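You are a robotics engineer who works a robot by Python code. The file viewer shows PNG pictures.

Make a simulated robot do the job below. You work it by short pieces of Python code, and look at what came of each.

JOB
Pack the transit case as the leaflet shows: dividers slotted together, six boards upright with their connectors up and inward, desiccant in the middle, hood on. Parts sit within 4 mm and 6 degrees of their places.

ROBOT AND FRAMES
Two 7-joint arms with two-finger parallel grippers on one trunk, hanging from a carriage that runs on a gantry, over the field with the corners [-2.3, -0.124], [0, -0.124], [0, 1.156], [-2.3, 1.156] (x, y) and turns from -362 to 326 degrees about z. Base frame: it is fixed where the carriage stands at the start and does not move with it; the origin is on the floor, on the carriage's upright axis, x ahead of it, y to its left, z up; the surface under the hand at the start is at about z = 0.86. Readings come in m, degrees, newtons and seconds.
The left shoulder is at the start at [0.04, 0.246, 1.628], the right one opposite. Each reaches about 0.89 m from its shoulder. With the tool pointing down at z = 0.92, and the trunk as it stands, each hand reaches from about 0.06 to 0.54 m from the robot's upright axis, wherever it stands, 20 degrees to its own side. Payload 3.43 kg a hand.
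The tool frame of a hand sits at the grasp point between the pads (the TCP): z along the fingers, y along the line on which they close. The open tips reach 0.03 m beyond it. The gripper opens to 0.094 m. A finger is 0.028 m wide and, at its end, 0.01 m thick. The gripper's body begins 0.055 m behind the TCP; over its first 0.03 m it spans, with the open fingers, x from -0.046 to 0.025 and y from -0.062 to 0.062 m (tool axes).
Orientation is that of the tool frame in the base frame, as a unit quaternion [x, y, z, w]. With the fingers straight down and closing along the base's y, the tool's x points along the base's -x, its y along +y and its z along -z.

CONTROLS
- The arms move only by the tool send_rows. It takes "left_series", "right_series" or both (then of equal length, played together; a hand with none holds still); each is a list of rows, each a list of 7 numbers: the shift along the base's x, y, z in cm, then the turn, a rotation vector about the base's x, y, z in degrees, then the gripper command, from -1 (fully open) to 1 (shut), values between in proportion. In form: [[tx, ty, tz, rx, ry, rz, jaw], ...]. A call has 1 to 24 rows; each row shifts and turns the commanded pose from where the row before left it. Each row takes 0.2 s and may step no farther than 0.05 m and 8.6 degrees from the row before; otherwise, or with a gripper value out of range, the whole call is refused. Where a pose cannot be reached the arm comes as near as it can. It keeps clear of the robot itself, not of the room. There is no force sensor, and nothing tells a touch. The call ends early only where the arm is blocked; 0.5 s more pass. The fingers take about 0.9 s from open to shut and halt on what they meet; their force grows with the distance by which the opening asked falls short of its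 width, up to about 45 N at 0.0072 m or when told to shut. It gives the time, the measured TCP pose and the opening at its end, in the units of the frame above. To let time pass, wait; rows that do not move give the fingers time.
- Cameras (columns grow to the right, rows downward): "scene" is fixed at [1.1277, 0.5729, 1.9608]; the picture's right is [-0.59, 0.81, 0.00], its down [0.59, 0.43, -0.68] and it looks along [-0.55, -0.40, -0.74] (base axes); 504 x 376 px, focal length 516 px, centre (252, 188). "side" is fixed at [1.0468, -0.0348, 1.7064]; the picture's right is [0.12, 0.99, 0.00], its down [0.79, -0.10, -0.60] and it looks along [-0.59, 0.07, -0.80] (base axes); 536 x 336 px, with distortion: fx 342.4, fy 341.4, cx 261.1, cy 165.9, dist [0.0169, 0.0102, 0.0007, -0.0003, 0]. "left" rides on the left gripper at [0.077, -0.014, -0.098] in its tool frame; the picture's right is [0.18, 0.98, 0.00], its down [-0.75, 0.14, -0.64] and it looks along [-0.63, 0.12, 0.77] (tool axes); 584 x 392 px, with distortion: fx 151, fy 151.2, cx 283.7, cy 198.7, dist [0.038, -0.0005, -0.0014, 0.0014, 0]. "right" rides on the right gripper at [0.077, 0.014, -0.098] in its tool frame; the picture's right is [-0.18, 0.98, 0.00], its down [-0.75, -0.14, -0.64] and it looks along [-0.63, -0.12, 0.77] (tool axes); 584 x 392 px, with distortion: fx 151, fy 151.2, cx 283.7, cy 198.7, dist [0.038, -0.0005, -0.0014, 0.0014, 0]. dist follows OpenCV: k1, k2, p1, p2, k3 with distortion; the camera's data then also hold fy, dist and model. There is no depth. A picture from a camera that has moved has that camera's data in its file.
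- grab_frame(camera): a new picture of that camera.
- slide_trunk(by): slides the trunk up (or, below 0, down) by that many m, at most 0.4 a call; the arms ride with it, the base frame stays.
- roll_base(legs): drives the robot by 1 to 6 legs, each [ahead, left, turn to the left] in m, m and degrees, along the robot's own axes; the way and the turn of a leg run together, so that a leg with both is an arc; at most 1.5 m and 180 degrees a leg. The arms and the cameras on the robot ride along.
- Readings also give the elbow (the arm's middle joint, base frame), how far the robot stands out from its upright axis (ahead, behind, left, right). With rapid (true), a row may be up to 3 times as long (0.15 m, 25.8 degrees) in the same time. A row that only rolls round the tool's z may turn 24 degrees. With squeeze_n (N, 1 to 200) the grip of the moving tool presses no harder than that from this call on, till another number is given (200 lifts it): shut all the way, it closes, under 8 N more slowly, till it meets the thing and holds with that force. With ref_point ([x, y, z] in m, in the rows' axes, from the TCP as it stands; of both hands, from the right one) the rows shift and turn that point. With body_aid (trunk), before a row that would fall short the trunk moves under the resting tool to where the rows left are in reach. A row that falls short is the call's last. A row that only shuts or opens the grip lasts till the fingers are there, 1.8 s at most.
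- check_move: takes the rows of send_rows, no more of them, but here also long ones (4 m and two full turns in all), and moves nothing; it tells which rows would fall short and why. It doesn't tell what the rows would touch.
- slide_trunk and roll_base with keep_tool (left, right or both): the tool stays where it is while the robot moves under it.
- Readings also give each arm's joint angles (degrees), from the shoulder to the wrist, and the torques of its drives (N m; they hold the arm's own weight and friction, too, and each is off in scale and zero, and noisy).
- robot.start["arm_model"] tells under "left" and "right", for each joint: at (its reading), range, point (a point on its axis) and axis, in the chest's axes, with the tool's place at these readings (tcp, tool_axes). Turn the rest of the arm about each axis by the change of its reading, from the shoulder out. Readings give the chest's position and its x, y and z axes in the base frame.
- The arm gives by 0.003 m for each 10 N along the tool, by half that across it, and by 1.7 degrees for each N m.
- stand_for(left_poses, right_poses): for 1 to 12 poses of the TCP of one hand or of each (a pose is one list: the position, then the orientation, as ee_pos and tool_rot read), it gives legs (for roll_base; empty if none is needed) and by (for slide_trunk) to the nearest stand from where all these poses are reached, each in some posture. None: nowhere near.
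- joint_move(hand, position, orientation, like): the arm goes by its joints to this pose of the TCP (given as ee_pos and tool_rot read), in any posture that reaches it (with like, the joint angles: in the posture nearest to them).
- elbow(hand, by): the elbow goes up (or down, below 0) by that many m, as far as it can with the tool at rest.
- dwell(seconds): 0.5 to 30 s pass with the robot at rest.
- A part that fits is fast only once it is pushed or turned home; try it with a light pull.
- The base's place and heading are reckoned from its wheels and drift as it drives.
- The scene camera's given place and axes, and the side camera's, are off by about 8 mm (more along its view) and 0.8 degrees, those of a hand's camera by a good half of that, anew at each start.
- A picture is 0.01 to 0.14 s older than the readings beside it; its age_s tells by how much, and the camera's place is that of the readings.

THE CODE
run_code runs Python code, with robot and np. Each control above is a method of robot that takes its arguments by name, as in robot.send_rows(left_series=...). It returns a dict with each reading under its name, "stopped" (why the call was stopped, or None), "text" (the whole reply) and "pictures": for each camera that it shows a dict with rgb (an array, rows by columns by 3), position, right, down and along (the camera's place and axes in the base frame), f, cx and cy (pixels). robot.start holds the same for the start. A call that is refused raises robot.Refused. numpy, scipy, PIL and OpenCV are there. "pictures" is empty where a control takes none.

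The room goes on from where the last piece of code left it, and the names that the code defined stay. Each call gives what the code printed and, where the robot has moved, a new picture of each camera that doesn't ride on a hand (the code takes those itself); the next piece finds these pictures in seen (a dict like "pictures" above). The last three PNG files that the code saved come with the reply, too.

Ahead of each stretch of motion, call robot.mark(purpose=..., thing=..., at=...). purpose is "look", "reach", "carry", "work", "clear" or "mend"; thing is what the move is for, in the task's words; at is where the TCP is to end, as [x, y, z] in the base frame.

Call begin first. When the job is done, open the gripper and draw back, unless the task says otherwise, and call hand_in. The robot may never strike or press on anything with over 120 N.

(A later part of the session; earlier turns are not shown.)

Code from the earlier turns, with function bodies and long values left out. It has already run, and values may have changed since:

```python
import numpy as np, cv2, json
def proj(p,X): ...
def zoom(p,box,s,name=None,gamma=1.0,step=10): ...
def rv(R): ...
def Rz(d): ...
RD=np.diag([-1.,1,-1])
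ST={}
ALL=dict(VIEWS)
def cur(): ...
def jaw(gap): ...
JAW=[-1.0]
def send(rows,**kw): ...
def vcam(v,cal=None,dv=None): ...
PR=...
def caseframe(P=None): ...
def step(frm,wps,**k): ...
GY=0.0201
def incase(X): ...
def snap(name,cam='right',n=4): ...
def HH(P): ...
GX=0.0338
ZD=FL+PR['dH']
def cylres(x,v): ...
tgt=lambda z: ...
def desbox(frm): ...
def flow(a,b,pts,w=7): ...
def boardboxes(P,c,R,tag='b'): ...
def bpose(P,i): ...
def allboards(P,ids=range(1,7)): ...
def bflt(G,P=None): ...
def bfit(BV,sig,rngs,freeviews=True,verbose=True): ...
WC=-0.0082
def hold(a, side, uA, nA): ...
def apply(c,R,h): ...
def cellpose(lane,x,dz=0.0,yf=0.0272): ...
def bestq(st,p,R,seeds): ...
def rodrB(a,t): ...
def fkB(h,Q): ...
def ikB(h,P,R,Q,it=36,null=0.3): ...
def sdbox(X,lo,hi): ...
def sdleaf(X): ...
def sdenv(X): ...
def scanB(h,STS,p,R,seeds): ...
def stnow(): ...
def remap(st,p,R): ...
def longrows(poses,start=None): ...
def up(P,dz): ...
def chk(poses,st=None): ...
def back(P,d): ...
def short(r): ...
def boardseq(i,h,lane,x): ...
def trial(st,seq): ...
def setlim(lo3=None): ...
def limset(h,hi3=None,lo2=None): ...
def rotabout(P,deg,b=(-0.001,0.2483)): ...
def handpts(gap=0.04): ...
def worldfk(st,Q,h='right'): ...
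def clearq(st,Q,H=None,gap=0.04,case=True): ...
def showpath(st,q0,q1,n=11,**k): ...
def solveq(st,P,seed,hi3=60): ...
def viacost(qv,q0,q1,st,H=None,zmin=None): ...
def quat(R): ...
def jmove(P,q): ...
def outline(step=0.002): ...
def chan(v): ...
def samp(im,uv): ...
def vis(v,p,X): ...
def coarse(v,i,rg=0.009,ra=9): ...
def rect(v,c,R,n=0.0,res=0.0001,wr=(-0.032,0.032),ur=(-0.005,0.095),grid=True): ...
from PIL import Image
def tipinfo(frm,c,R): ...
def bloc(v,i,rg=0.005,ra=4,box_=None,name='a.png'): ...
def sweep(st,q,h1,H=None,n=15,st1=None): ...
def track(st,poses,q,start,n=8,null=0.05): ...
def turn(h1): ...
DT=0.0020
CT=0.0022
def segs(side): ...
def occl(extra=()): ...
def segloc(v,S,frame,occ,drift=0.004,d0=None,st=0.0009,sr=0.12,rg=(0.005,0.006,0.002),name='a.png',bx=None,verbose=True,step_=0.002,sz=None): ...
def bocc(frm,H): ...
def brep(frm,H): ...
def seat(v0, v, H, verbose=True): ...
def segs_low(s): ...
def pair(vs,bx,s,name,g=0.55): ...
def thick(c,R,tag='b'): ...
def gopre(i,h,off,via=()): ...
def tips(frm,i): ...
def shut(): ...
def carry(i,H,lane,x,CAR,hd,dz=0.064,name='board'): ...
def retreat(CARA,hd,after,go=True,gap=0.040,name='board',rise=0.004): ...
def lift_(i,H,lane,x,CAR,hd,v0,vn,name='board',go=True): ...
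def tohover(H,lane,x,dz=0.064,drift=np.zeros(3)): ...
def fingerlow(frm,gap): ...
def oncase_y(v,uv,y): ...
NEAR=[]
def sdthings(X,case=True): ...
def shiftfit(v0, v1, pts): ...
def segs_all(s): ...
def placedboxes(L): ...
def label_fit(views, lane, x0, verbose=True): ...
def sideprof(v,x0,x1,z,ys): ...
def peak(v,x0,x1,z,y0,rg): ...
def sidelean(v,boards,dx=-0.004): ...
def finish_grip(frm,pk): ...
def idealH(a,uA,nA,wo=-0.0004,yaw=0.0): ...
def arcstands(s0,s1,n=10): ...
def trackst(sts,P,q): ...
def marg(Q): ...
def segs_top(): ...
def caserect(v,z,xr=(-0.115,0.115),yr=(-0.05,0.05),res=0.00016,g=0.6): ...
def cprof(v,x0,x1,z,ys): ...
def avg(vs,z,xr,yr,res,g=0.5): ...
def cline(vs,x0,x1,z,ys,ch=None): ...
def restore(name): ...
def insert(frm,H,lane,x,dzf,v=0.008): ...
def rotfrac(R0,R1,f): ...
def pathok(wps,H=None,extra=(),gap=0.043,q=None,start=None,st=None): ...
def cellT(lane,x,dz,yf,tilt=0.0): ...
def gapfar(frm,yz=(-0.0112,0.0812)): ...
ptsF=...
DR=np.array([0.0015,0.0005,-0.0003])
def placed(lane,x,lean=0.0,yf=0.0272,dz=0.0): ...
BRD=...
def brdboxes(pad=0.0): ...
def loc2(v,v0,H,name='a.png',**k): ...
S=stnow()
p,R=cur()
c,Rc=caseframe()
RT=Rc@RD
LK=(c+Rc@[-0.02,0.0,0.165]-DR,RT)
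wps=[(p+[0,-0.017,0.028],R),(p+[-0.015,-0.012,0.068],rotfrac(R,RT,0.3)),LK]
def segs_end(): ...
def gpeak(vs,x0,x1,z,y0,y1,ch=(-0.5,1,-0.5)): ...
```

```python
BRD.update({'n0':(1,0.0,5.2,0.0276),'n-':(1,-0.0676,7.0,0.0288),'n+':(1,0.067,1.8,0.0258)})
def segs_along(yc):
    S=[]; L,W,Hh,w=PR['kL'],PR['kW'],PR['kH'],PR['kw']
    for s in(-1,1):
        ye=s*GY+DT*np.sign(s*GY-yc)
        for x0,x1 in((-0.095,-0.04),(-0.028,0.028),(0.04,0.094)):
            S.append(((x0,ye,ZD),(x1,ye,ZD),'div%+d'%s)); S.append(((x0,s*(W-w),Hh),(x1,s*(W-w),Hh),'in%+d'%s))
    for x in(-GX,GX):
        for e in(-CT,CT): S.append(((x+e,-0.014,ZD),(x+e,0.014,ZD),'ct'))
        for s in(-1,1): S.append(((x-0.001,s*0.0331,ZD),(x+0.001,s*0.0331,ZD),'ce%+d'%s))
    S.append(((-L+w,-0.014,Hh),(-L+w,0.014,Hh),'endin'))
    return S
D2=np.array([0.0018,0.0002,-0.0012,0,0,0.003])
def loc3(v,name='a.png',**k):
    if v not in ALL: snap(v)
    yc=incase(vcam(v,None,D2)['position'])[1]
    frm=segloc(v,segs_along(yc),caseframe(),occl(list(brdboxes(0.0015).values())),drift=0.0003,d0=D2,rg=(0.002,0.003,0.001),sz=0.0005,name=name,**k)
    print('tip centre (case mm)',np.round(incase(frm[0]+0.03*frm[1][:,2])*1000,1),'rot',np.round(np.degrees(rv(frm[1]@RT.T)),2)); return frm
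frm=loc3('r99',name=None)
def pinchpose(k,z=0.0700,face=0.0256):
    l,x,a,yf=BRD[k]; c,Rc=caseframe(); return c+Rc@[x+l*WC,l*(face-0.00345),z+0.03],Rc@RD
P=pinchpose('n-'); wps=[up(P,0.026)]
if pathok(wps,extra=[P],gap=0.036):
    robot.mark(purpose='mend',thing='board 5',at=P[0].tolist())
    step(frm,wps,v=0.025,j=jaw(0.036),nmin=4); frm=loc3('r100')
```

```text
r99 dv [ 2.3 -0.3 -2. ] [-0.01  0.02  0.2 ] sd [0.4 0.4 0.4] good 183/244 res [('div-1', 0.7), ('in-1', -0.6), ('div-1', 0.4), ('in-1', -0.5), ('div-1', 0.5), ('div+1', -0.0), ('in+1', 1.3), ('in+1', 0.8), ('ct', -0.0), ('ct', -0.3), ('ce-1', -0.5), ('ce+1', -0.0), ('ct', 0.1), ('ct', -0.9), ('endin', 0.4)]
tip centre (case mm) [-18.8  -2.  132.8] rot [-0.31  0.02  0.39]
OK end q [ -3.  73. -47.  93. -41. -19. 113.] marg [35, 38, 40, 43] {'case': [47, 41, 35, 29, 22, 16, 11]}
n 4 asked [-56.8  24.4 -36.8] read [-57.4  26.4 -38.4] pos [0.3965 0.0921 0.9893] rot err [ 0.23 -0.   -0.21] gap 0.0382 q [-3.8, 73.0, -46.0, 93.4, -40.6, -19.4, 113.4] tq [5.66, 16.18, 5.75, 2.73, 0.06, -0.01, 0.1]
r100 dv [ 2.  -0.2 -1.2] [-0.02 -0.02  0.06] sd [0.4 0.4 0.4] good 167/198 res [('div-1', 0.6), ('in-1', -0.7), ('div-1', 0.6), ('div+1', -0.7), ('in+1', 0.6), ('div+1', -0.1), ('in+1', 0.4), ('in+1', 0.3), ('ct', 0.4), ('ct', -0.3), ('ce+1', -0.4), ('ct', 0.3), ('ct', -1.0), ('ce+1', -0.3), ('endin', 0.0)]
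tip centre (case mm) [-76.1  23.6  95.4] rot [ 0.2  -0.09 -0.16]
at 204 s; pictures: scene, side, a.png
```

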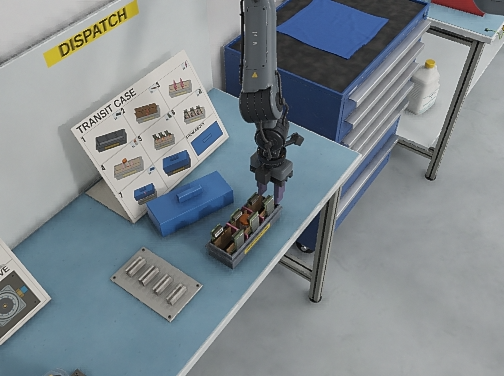

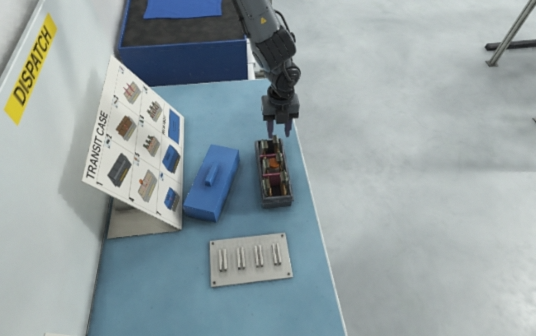

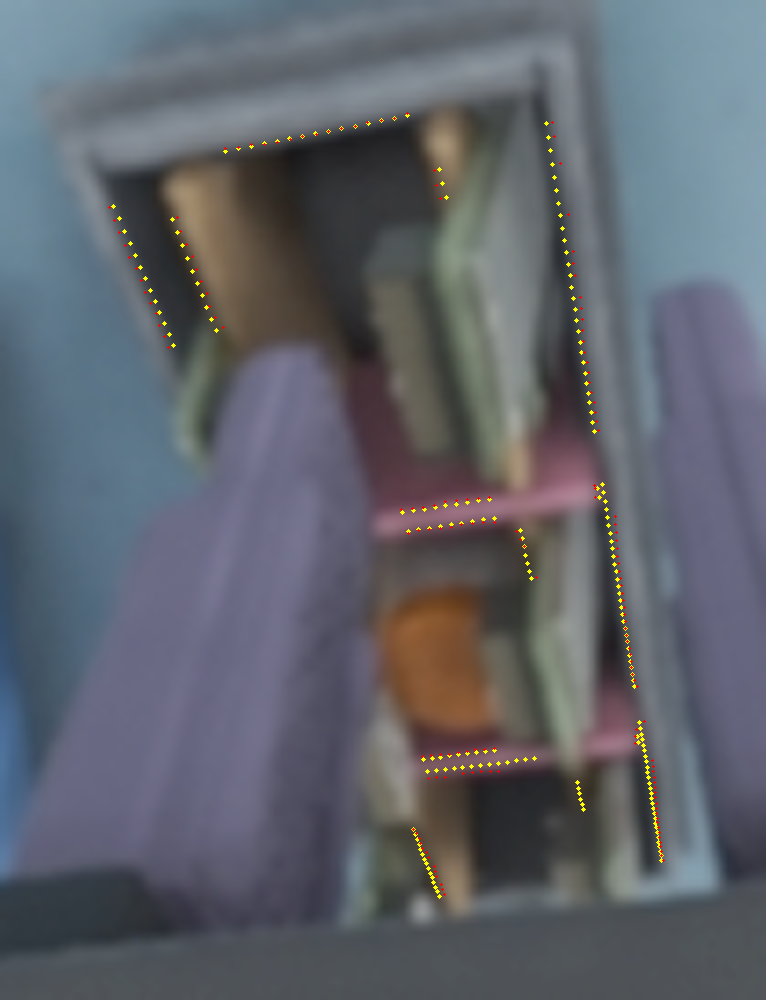

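```python
def siderect(v,x,yr=(-0.045,0.045),zr=(0,0.095),res=0.00013,g=0.55):
    c,R=caseframe(); ys=np.arange(*yr,res); zs=np.arange(*zr,res)[::-1]; Y,Z=np.meshgrid(ys,zs); uv=proj(vcam(v),c+np.stack([np.full_like(Y,x),Y,Z],-1)@R.T).astype(np.float32)
    im=((cv2.remap(ALL[v]['rgb'],uv[...,0],uv[...,1],cv2.INTER_CUBIC)/255)**g*255).astype(np.uint8).copy()
    for a in np.arange(-0.04,0.041,0.005):
        for b in np.arange(0,0.091,0.01):
            if yr[0]<a<yr[1]: cv2.circle(im,(int((a-yr[0])/res),int((zr[1]-b)/res)),2 if round(a*1000)%10==0 else 1,(255,0,0),-1)
    return im
P=pinchpose('n-'); step(frm,[(P[0]+[0,0.0006,0],P[1])],v=0.009,j=jaw(0.034)); frm=loc3('r101')
Image.fromarray(np.hstack([siderect(v,-0.0938,(0.0,0.045)) for v in('r100','r101')])).save('b.png')
```

```text
n 4 asked [  0.4  -0.7 -25.4] read [  1.9  -1.7 -24.9] pos [0.3984 0.0904 0.9644] rot err [ 0.34  0.11 -0.1 ] gap 0.0341 q [-2.9, 69.1, -46.8, 87.9, -39.6, -19.0, 109.7] tq [5.06, 16.3, 5.44, 2.48, 0.15, -0.02, 0.08]
r101 dv [ 1.8 -0.4 -1.3] [-0.03  0.03  0.15] sd [0.4 0.4 0.4] good 125/154 res [('div-1', 0.1), ('in+1', 0.2), ('div+1', -0.3), ('in+1', -0.0), ('in+1', 0.3), ('ct', 0.3), ('ct', -0.4), ('ce+1', -0.7), ('ct', 0.3), ('ct', -0.9), ('endin', 0.0)]
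tip centre (case mm) [-75.1  21.7  70.6] rot [0.27 0.12 0.03]
at 206 s; pictures: scene, side, a.png, b.png
```

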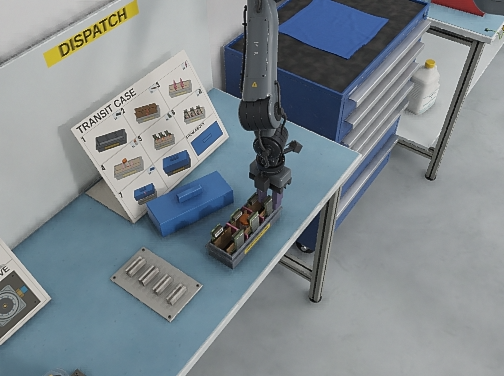

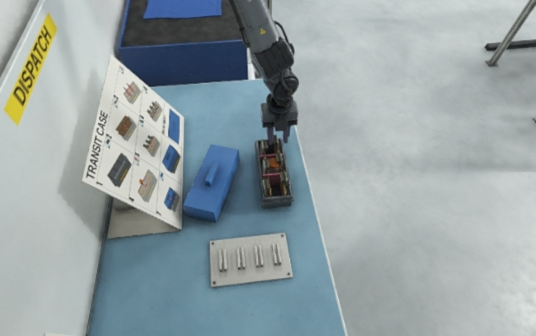

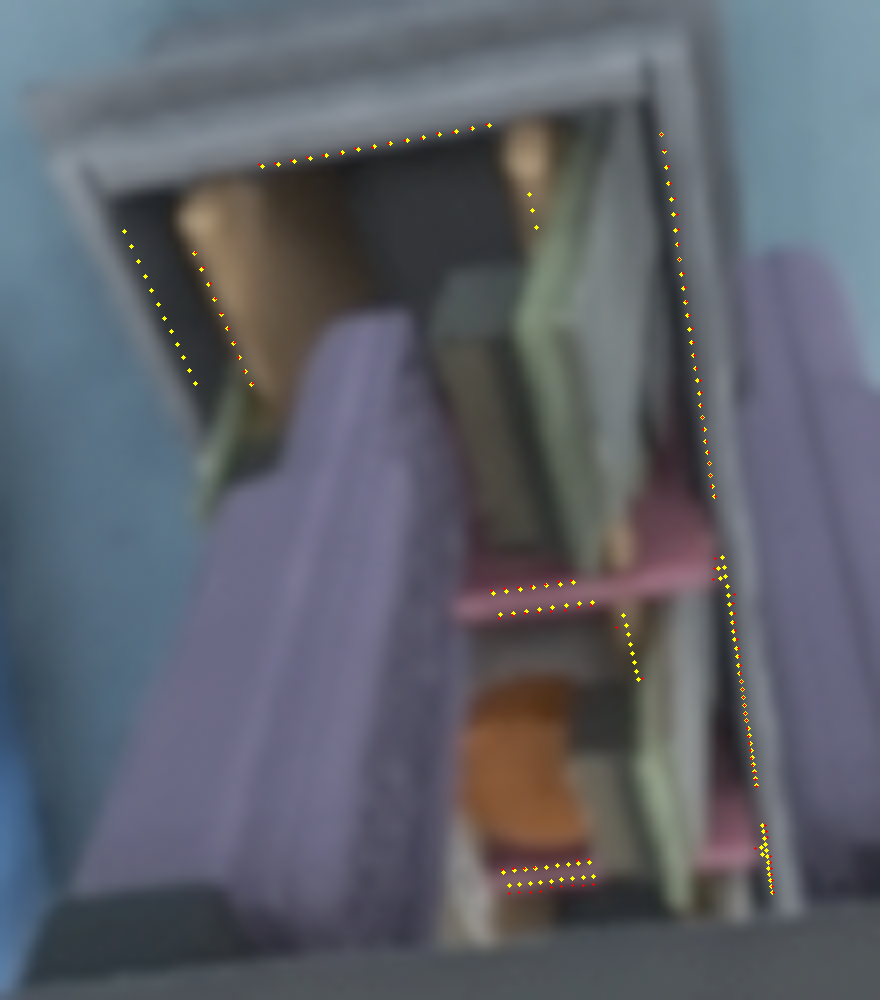

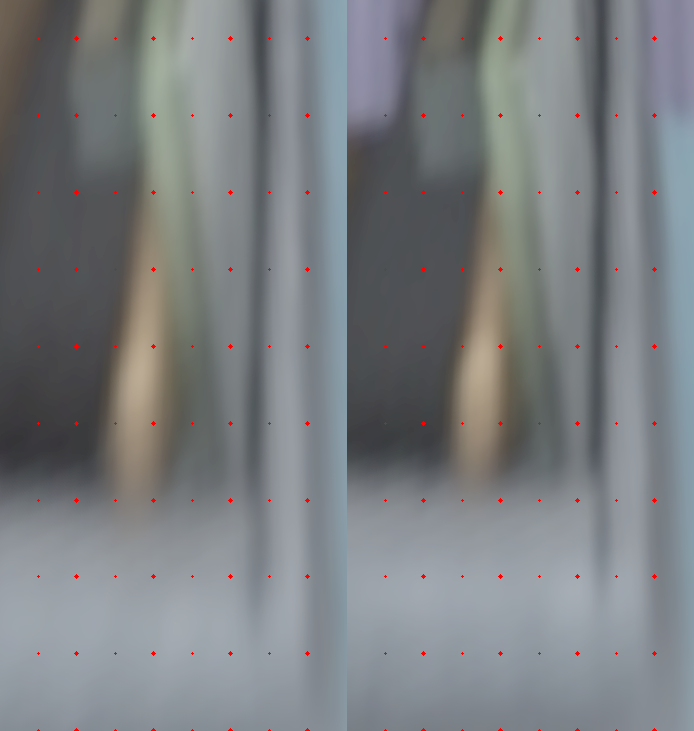

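```python
r=send([[0,0,0,0,0,0,1.0]],squeeze_n=7); print('gap',ST['right_finger_gap'],r['t'])
BRD['n-']=(1,-0.0676,0.5,0.0256); frm=loc3('r102')
Image.fromarray(np.hstack([siderect(v,-0.0938,(0.0,0.045)) for v in('r101','r102')])).save('b.png')
snap('s68','scene'); print('case shift',shiftfit('s67','s68',ptsF)*[1000,1000,1])
```

```text
gap 0.0151 208.6
r102 dv [ 1.9 -0.7 -1.4] [-0.03  0.04  0.14] sd [0.4 0.4 0.4] good 46/69 res [('div-1', -0.0), ('in+1', 0.1), ('div+1', 0.0), ('ct', 0.3), ('ct', -0.5), ('ct', 0.2), ('ct', -0.8), ('endin', 0.1)]
tip centre (case mm) [-75.2  21.4  70.4] rot [0.28 0.15 0.03]
case shift [-0.0079  0.0336 -0.0233]
at 209 s; pictures: scene, side, a.png, b.png
```

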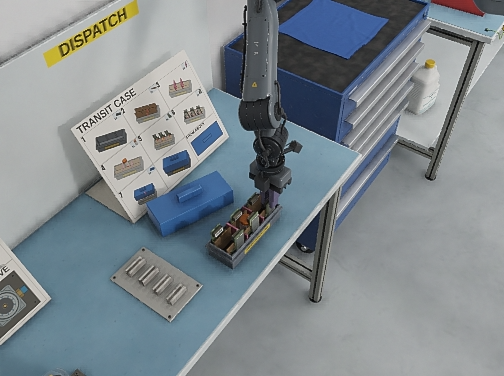

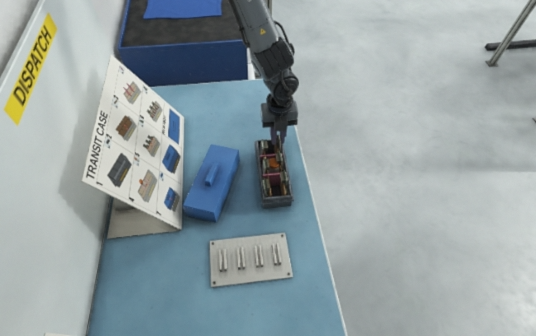

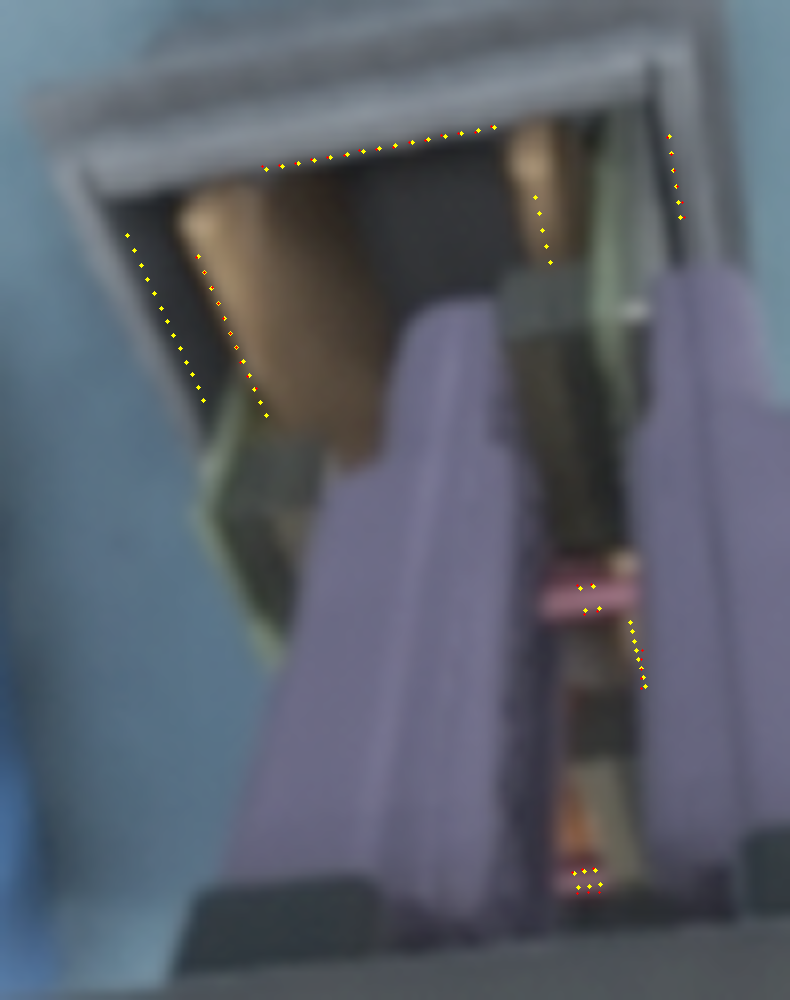

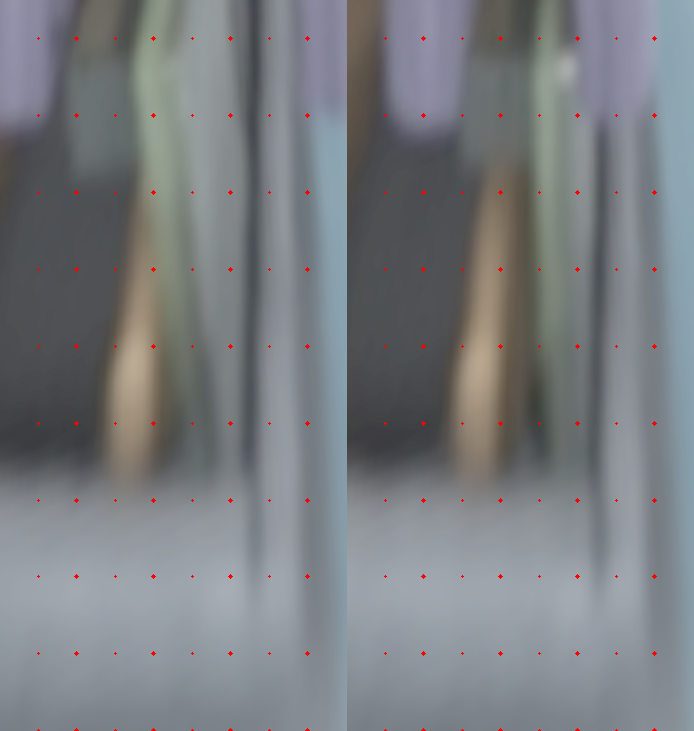

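```python
r=send([[0,0,0,0,0,0,1.0],[0,0,0.12,0,0,0,1.0],[0,0,0,0,0,0,1.0]],squeeze_n=20); print('gap',ST['right_finger_gap'],r['t'])
frm=loc3('r103')
Image.fromarray(np.hstack([siderect(v,-0.0938,(0.0,0.045)) for v in('r102','r103')])).save('b.png')
snap('s69','scene'); print('case shift',shiftfit('s67','s69',ptsF)*[1000,1000,1])
```

```text
gap 0.0147 209.4
r103 dv [ 1.6 -1.  -1.6] [-0.03  0.07  0.13] sd [0.4 0.4 0.4] good 50/68 res [('div-1', -0.1), ('in+1', 0.3), ('div+1', 0.1), ('ct', -0.5), ('ct', 0.3), ('ct', -0.8), ('endin', 0.1)]
tip centre (case mm) [-75.1  21.3  71.9] rot [0.36 0.24 0.04]
case shift [0.3149 0.0341 0.0058]
at 209 s; pictures: scene, side, a.png, b.png
```

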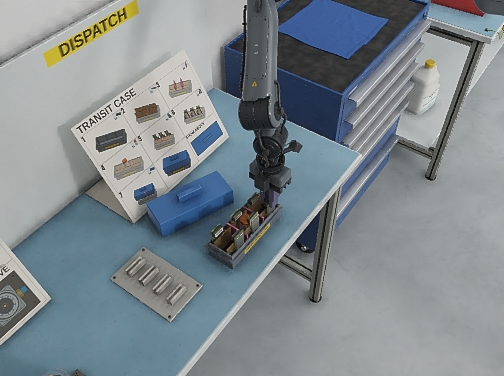

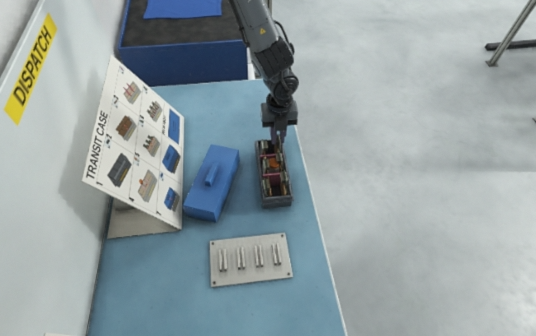

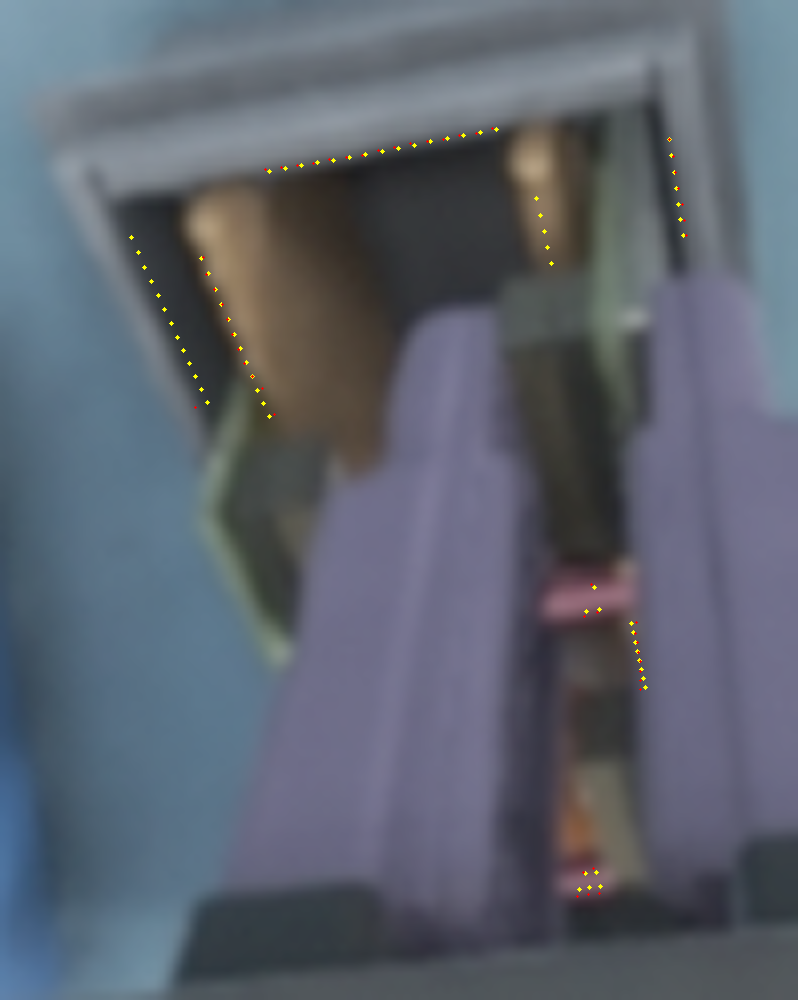

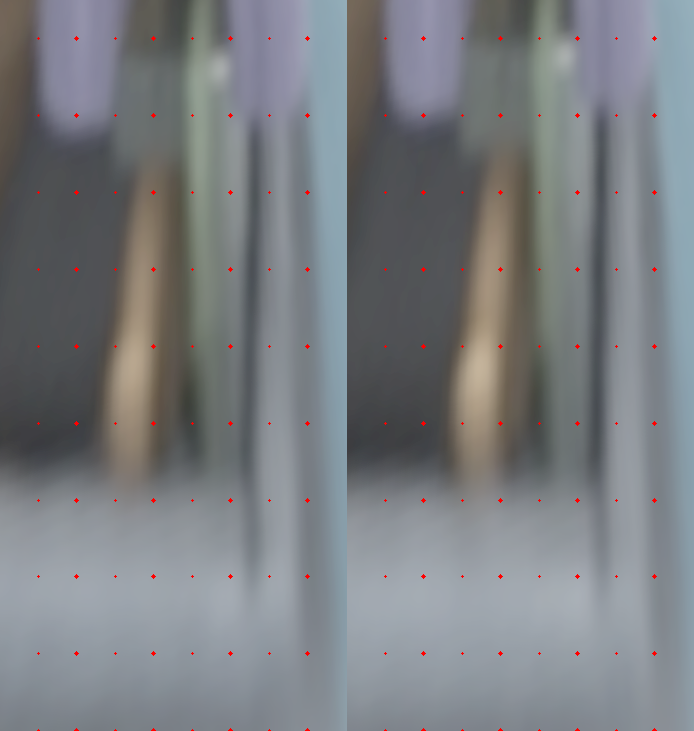

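```python
r=send([[0,0,-0.13,0,0,0,1.0],[0,0,0,0,0,0,1.0],[0,0,0,0,0,0,jaw(0.034)]]); print('gap',ST['right_finger_gap'],r['t'])
frm=loc3('r104',name=None)
Image.fromarray(np.hstack([siderect(v,-0.0938,(0.0,0.045)) for v in('r101','r103','r104')])).save('b.png'); pair(['r101','r104'],(235,110,335,230),7,'a.png',0.65)
snap('s70','scene'); print('case shift',shiftfit('s67','s70',ptsF)*[1000,1000,1])
```

```text
gap 0.0336 210.5
r104 dv [ 2.4 -0.4 -1.3] [-0.02 -0.01  0.07] sd [0.4 0.4 0.4] good 125/155 res [('div-1', 1.1), ('in-1', -0.4), ('div+1', -0.6), ('in+1', 0.9), ('div+1', -0.4), ('in+1', 0.5), ('in+1', 0.7), ('ct', 0.5), ('ct', -0.2), ('ce+1', 0.1), ('ct', 0.4), ('ct', -0.7), ('endin', 0.1)]
tip centre (case mm) [-74.9  22.7  69.8] rot [ 0.31  0.07 -0.05]
case shift [ 0.0072  0.0471 -0.0342]
at 211 s; pictures: scene, side, b.png, a.png
```

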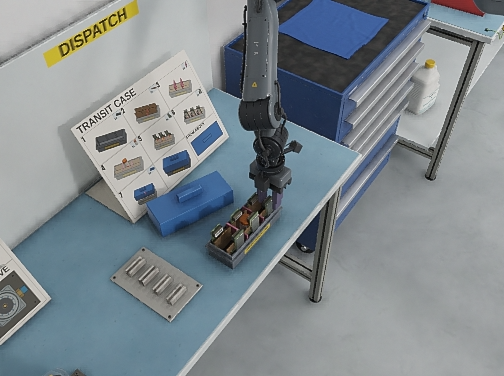

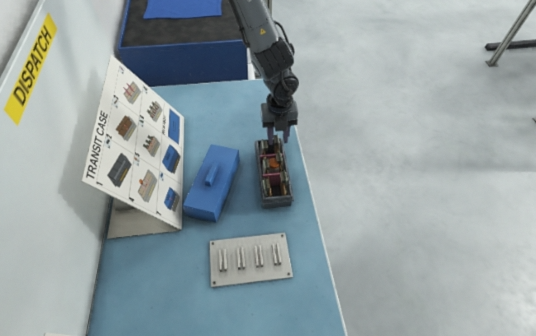

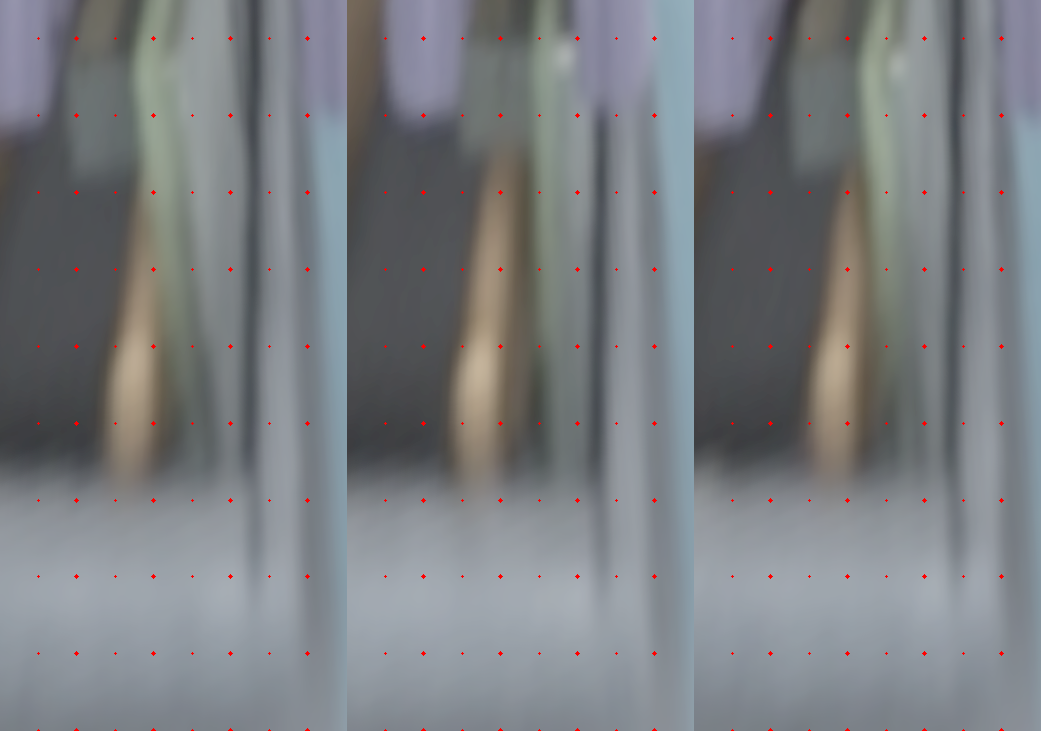

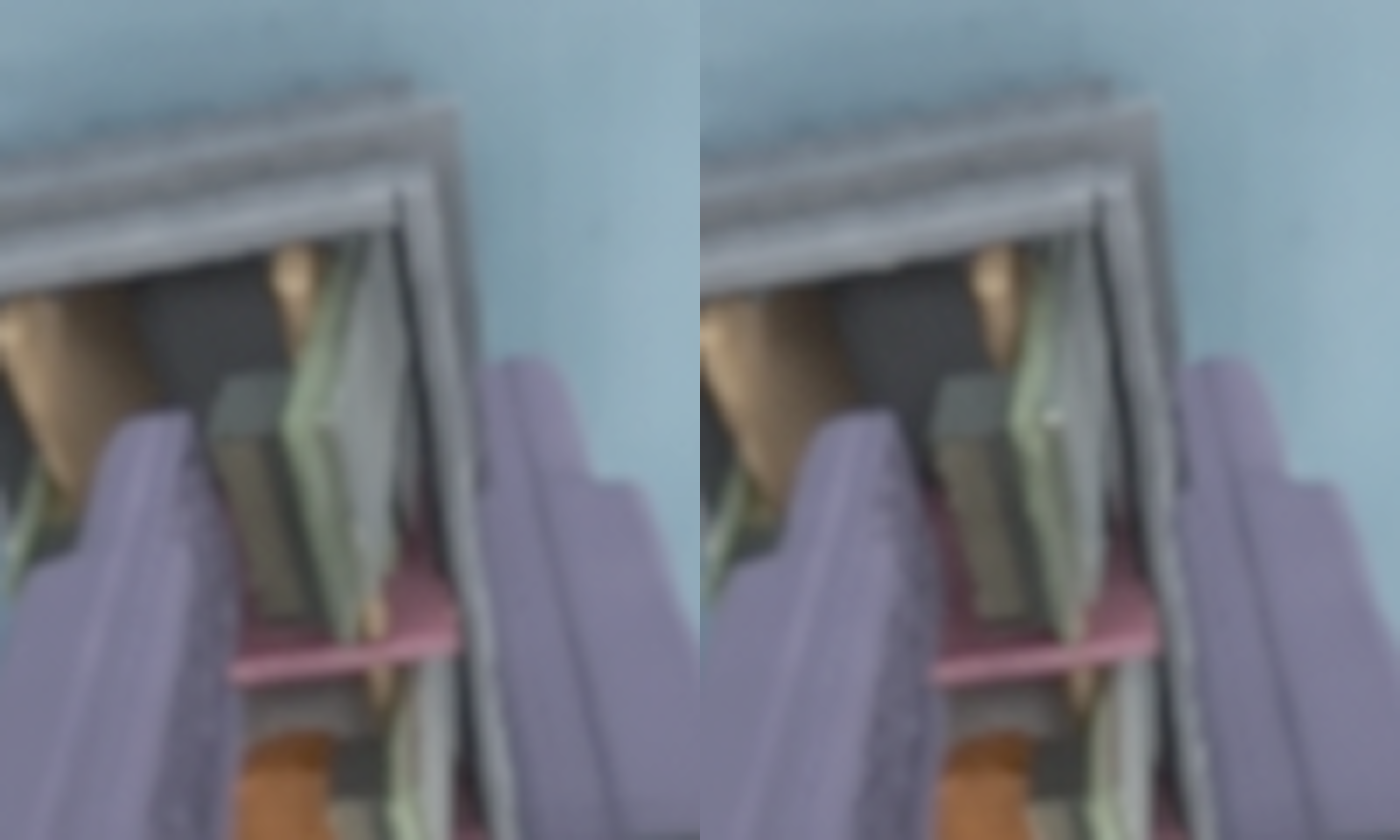

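```python
import time
print(list(ALL.keys())[-25:])
print(WC, JAW, D2)
zoom(ALL['r104'],(0,0,584,392),2.6,'a.png',0.6,40)
zoom(ALL['s70'],(0,0,504,376),3,'b.png',0.7,40)
snap('d70','side')
zoom(ALL['d70'],(0,0,536,336),2.8,'c.png',0.7,40)
```

```text
['r92', 'r93', 'd63', 'r94', 's63', 'r95', 's64', 'd64', 'r96', 's65', 'd65', 'r97', 'r98', 's66', 'r99', 'd67', 's67', 'r100', 'r101', 'r102', 's68', 'r103', 's69', 'r104', 's70']
-0.0082 [0.276595744680851] [ 0.0018  0.0002 -0.0012  0.      0.      0.003 ]
at 211 s; pictures: a.png, b.png, c.png
```

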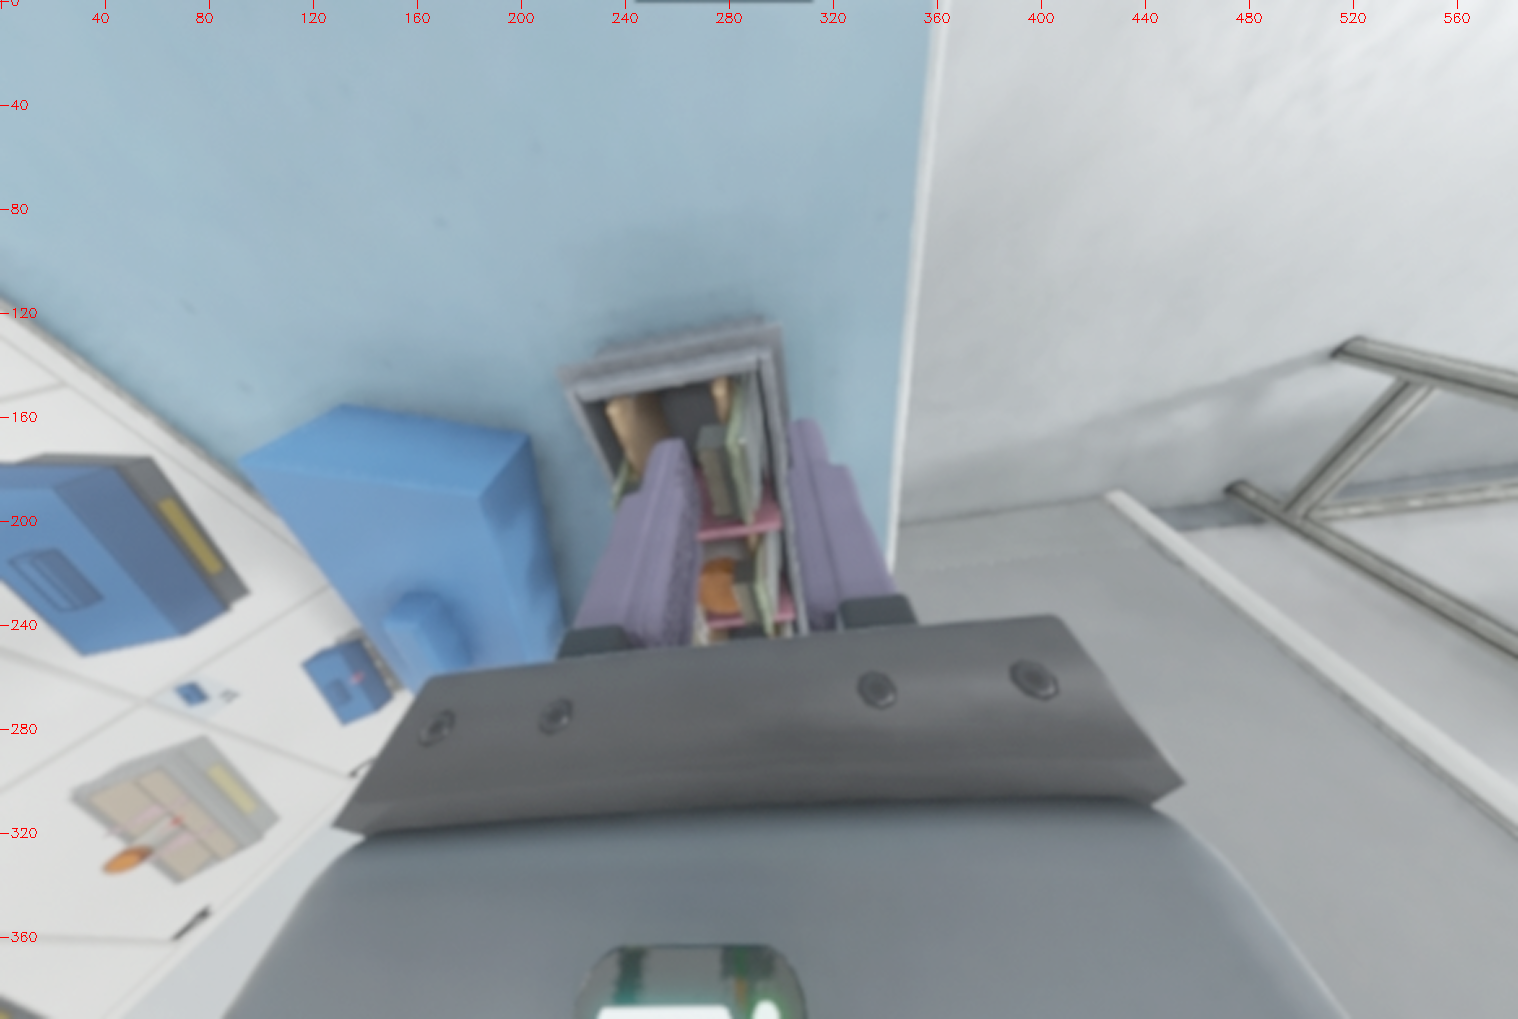

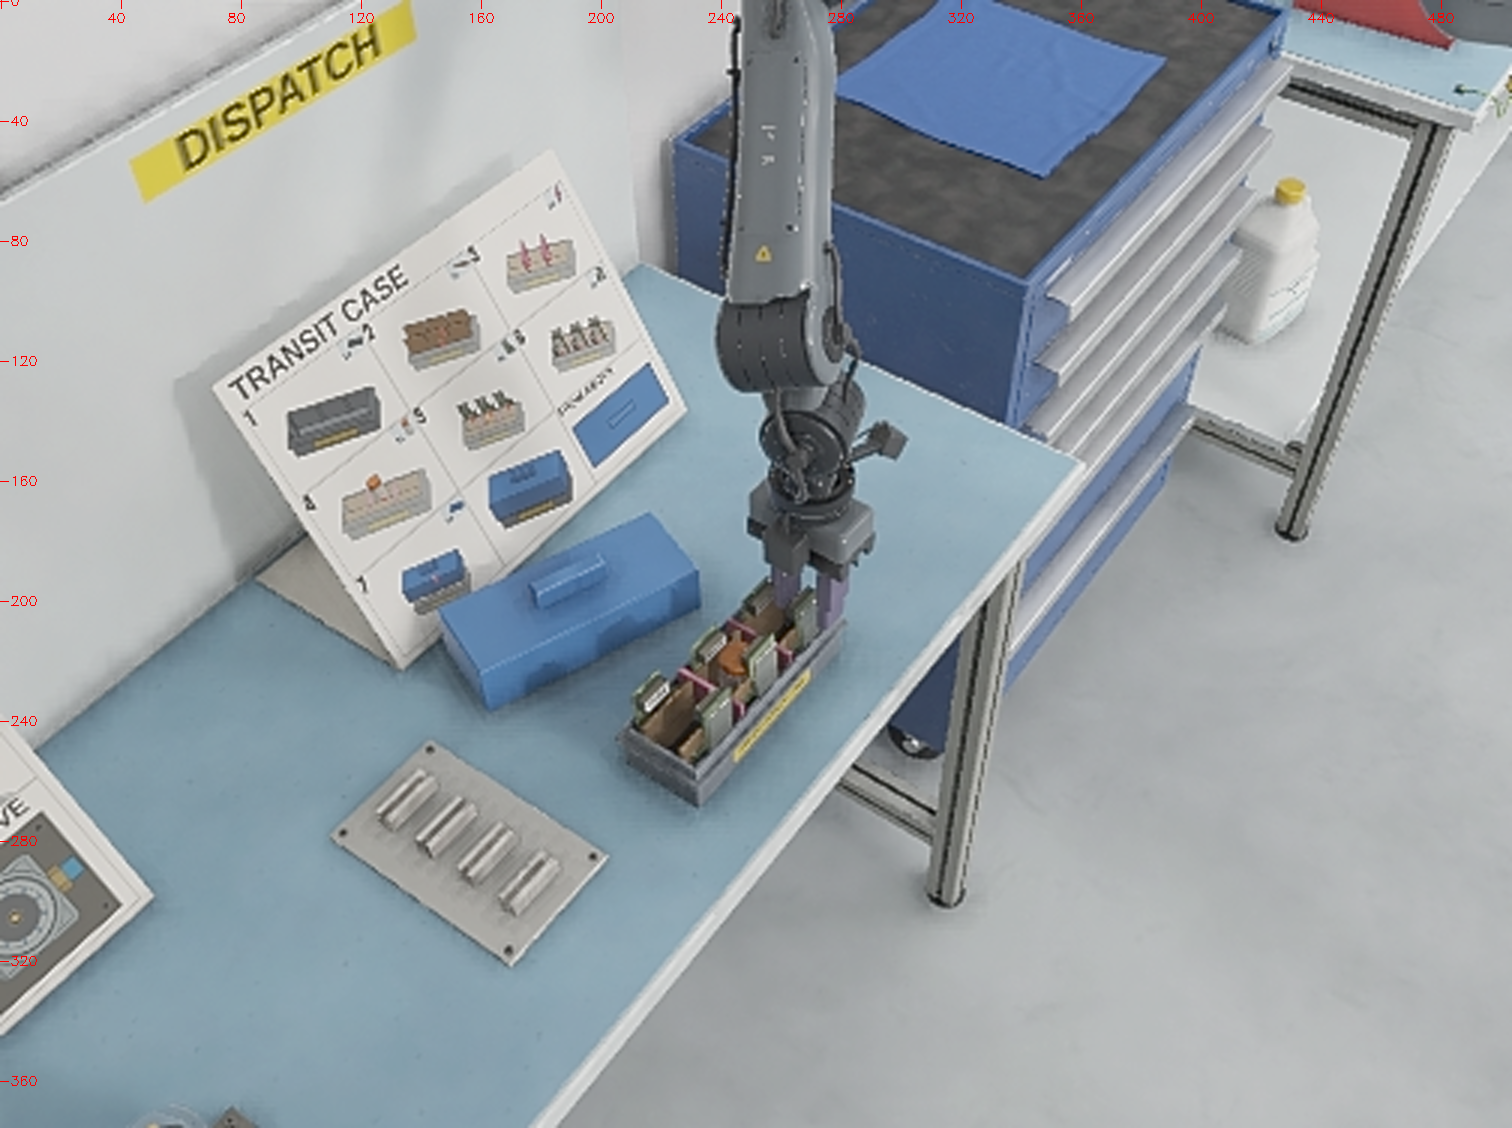

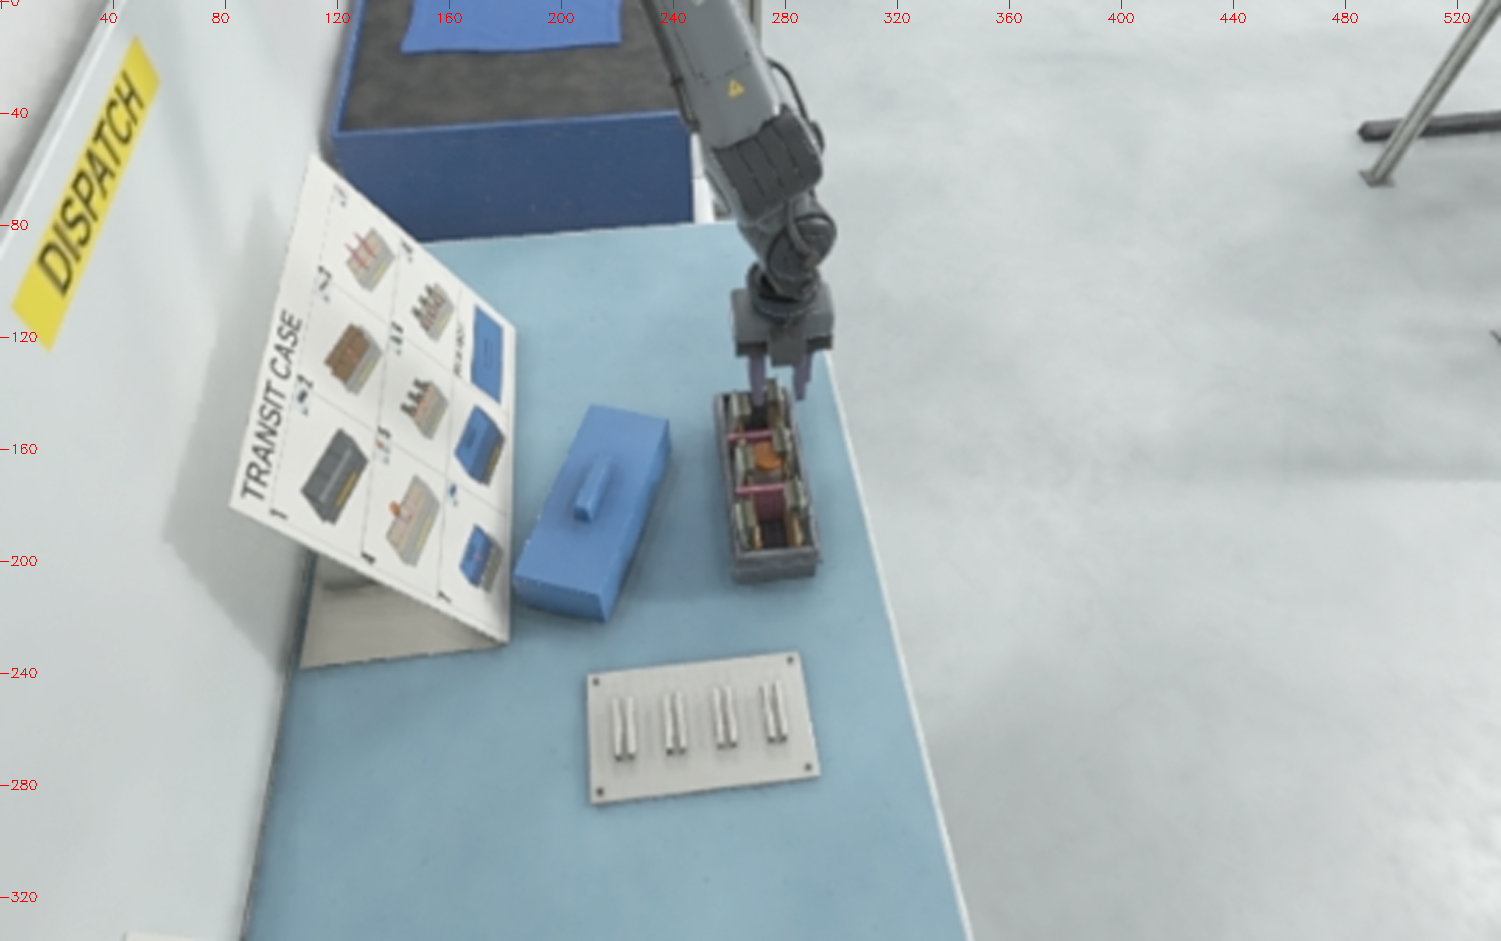

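```python
BRD['n-']=(1,-0.0676,3.5,0.0268)
P=pinchpose('f-')
wps=[up(frm,0.012),up(frm,0.0245),((frm[0]+P[0])/2+[0,0,0.028],P[1]),up(P,0.026)]
print([np.round(incase(w[0])*1000-[0,0,30],1) for w in wps])
ok=pathok(wps,gap=0.034)
if ok:
    robot.mark(purpose='mend',thing='board 2',at=P[0].round(4).tolist())
    step(frm,wps,v=0.014)
    frm=loc3('r105')
    snap('s71','scene')
    Image.fromarray(np.hstack([siderect('r105',-0.0445),siderect('r105',-0.068)])).save('b.png')
```

```text
[array([-74.9,  22.5,  81.8]), array([-74.9,  22.5,  94.3]), array([-67.2,   0.2,  97.9]), array([-59.6, -22.2,  96. ])]
OK end q [ -3.  74. -47.  87. -40. -13. 109.] marg [44, 44, 44, 44, 43, 43, 43, 43, 43, 44, 44, 44, 44] {'case': [6, 7, 7, 7, 7, 7, 7, 7, 7, 7, 8, 9, 10, 9, 8, 9, 10, 10, 11, 11, 10, 10, 10, 10, 12]}
n 7 asked [ 14.9 -44.8  26.2] read [ 15.7 -44.9  27.7] pos [0.413  0.0469 0.9913] rot err [-0.   -0.23 -0.1 ] gap 0.0336 q [-4.8, 74.9, -45.2, 87.7, -39.2, -13.4, 109.3] tq [5.81, 17.22, 5.43, 1.64, 0.07, -0.1, 0.1]
r105 dv [ 2.3 -0.5 -1.4] [-0.01  0.01  0.11] sd [0.4 0.4 0.4] good 111/136 res [('div-1', 0.9), ('in-1', -0.5), ('div-1', 0.1), ('in-1', -0.6), ('div-1', 1.0), ('div+1', 0.1), ('ct', 0.3), ('ct', -0.2), ('ce-1', -0.1), ('ct', 0.3), ('ct', -0.7), ('endin', 0.1)]
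tip centre (case mm) [-60.1 -21.7  96.7] rot [-0.09 -0.21 -0.01]
at 212 s; pictures: scene, side, a.png, b.png
```

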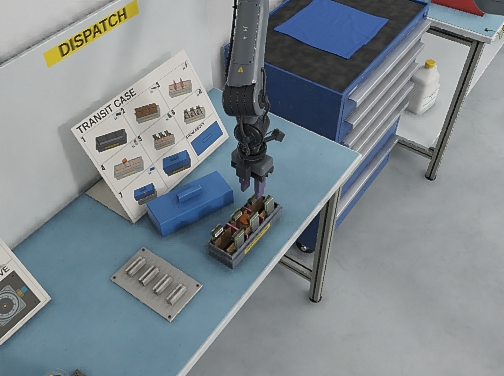

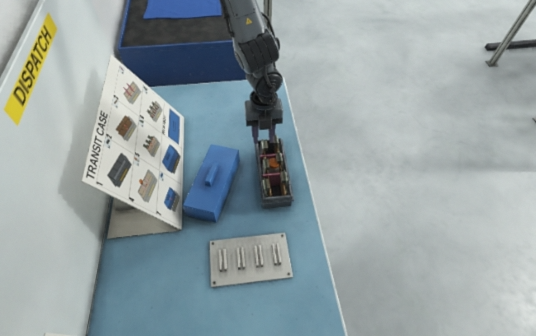

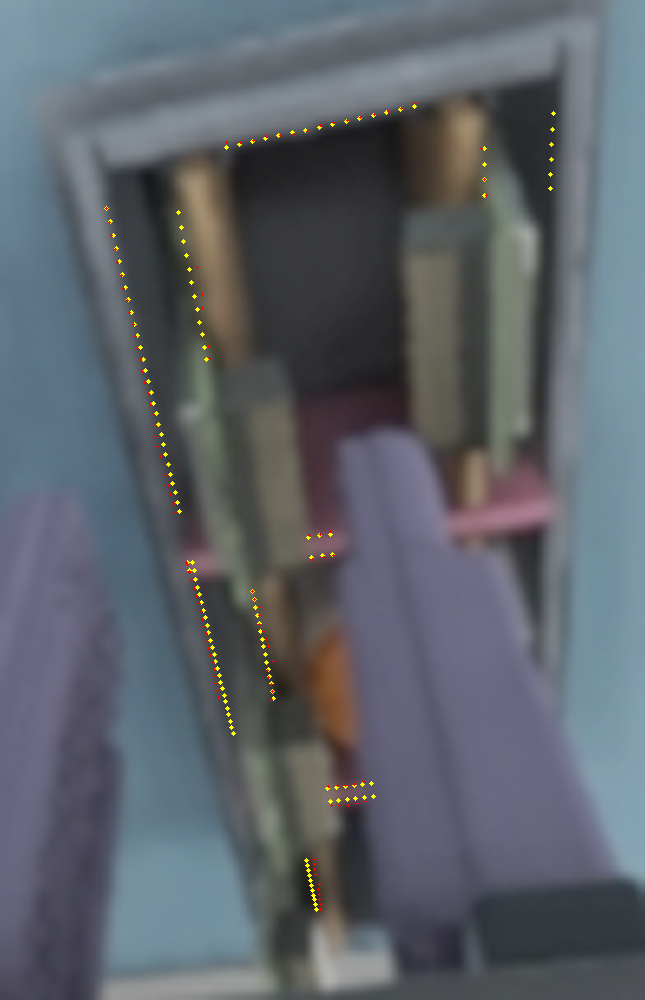

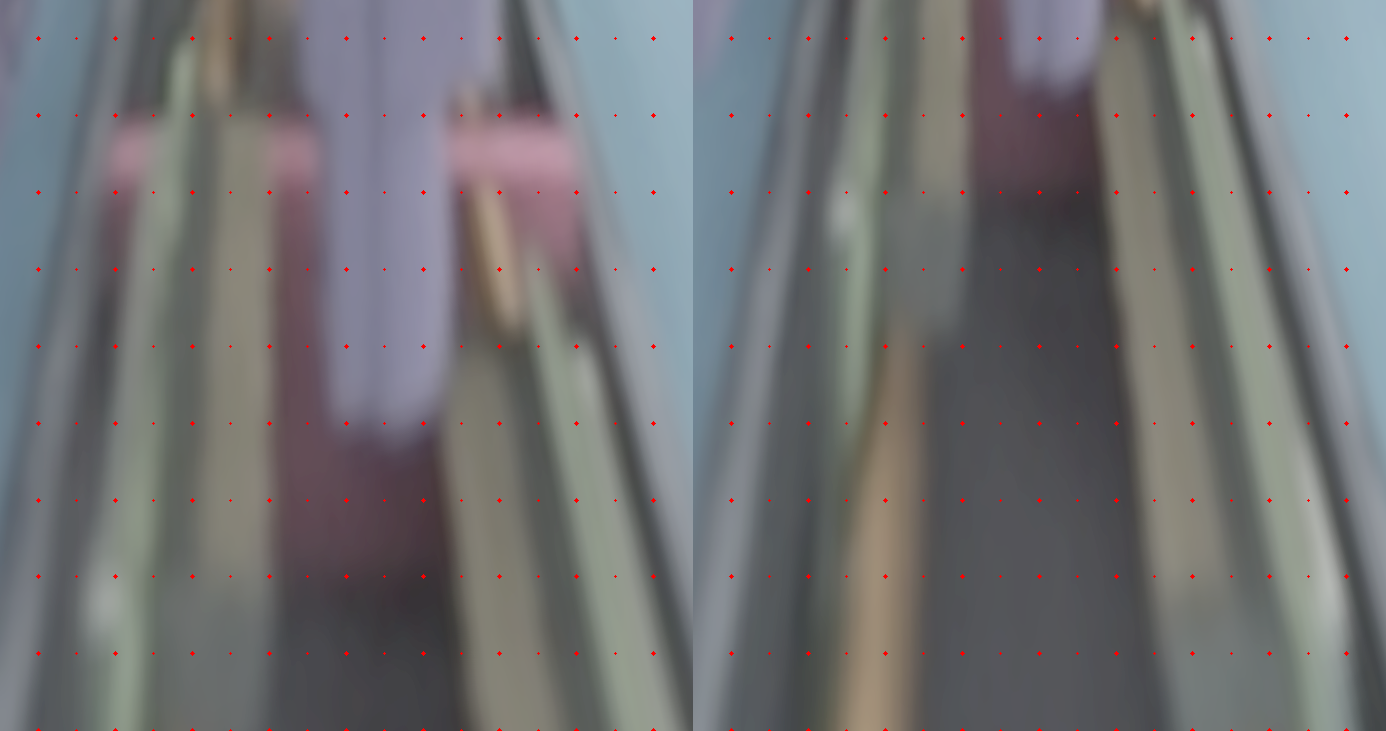

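```python
Image.fromarray(np.hstack([siderect('r105',-0.0775,(-0.04,0.0)),siderect('r105',-0.094,(-0.04,0.0)),siderect('r105',-0.094,(0.0,0.04))])).save('b.png')
Image.fromarray(caserect('r105',0.0845,(-0.11,0.03),(-0.045,0.045),0.0001)).save('a.png')
```

```text
at 212 s; pictures: b.png, a.png
```

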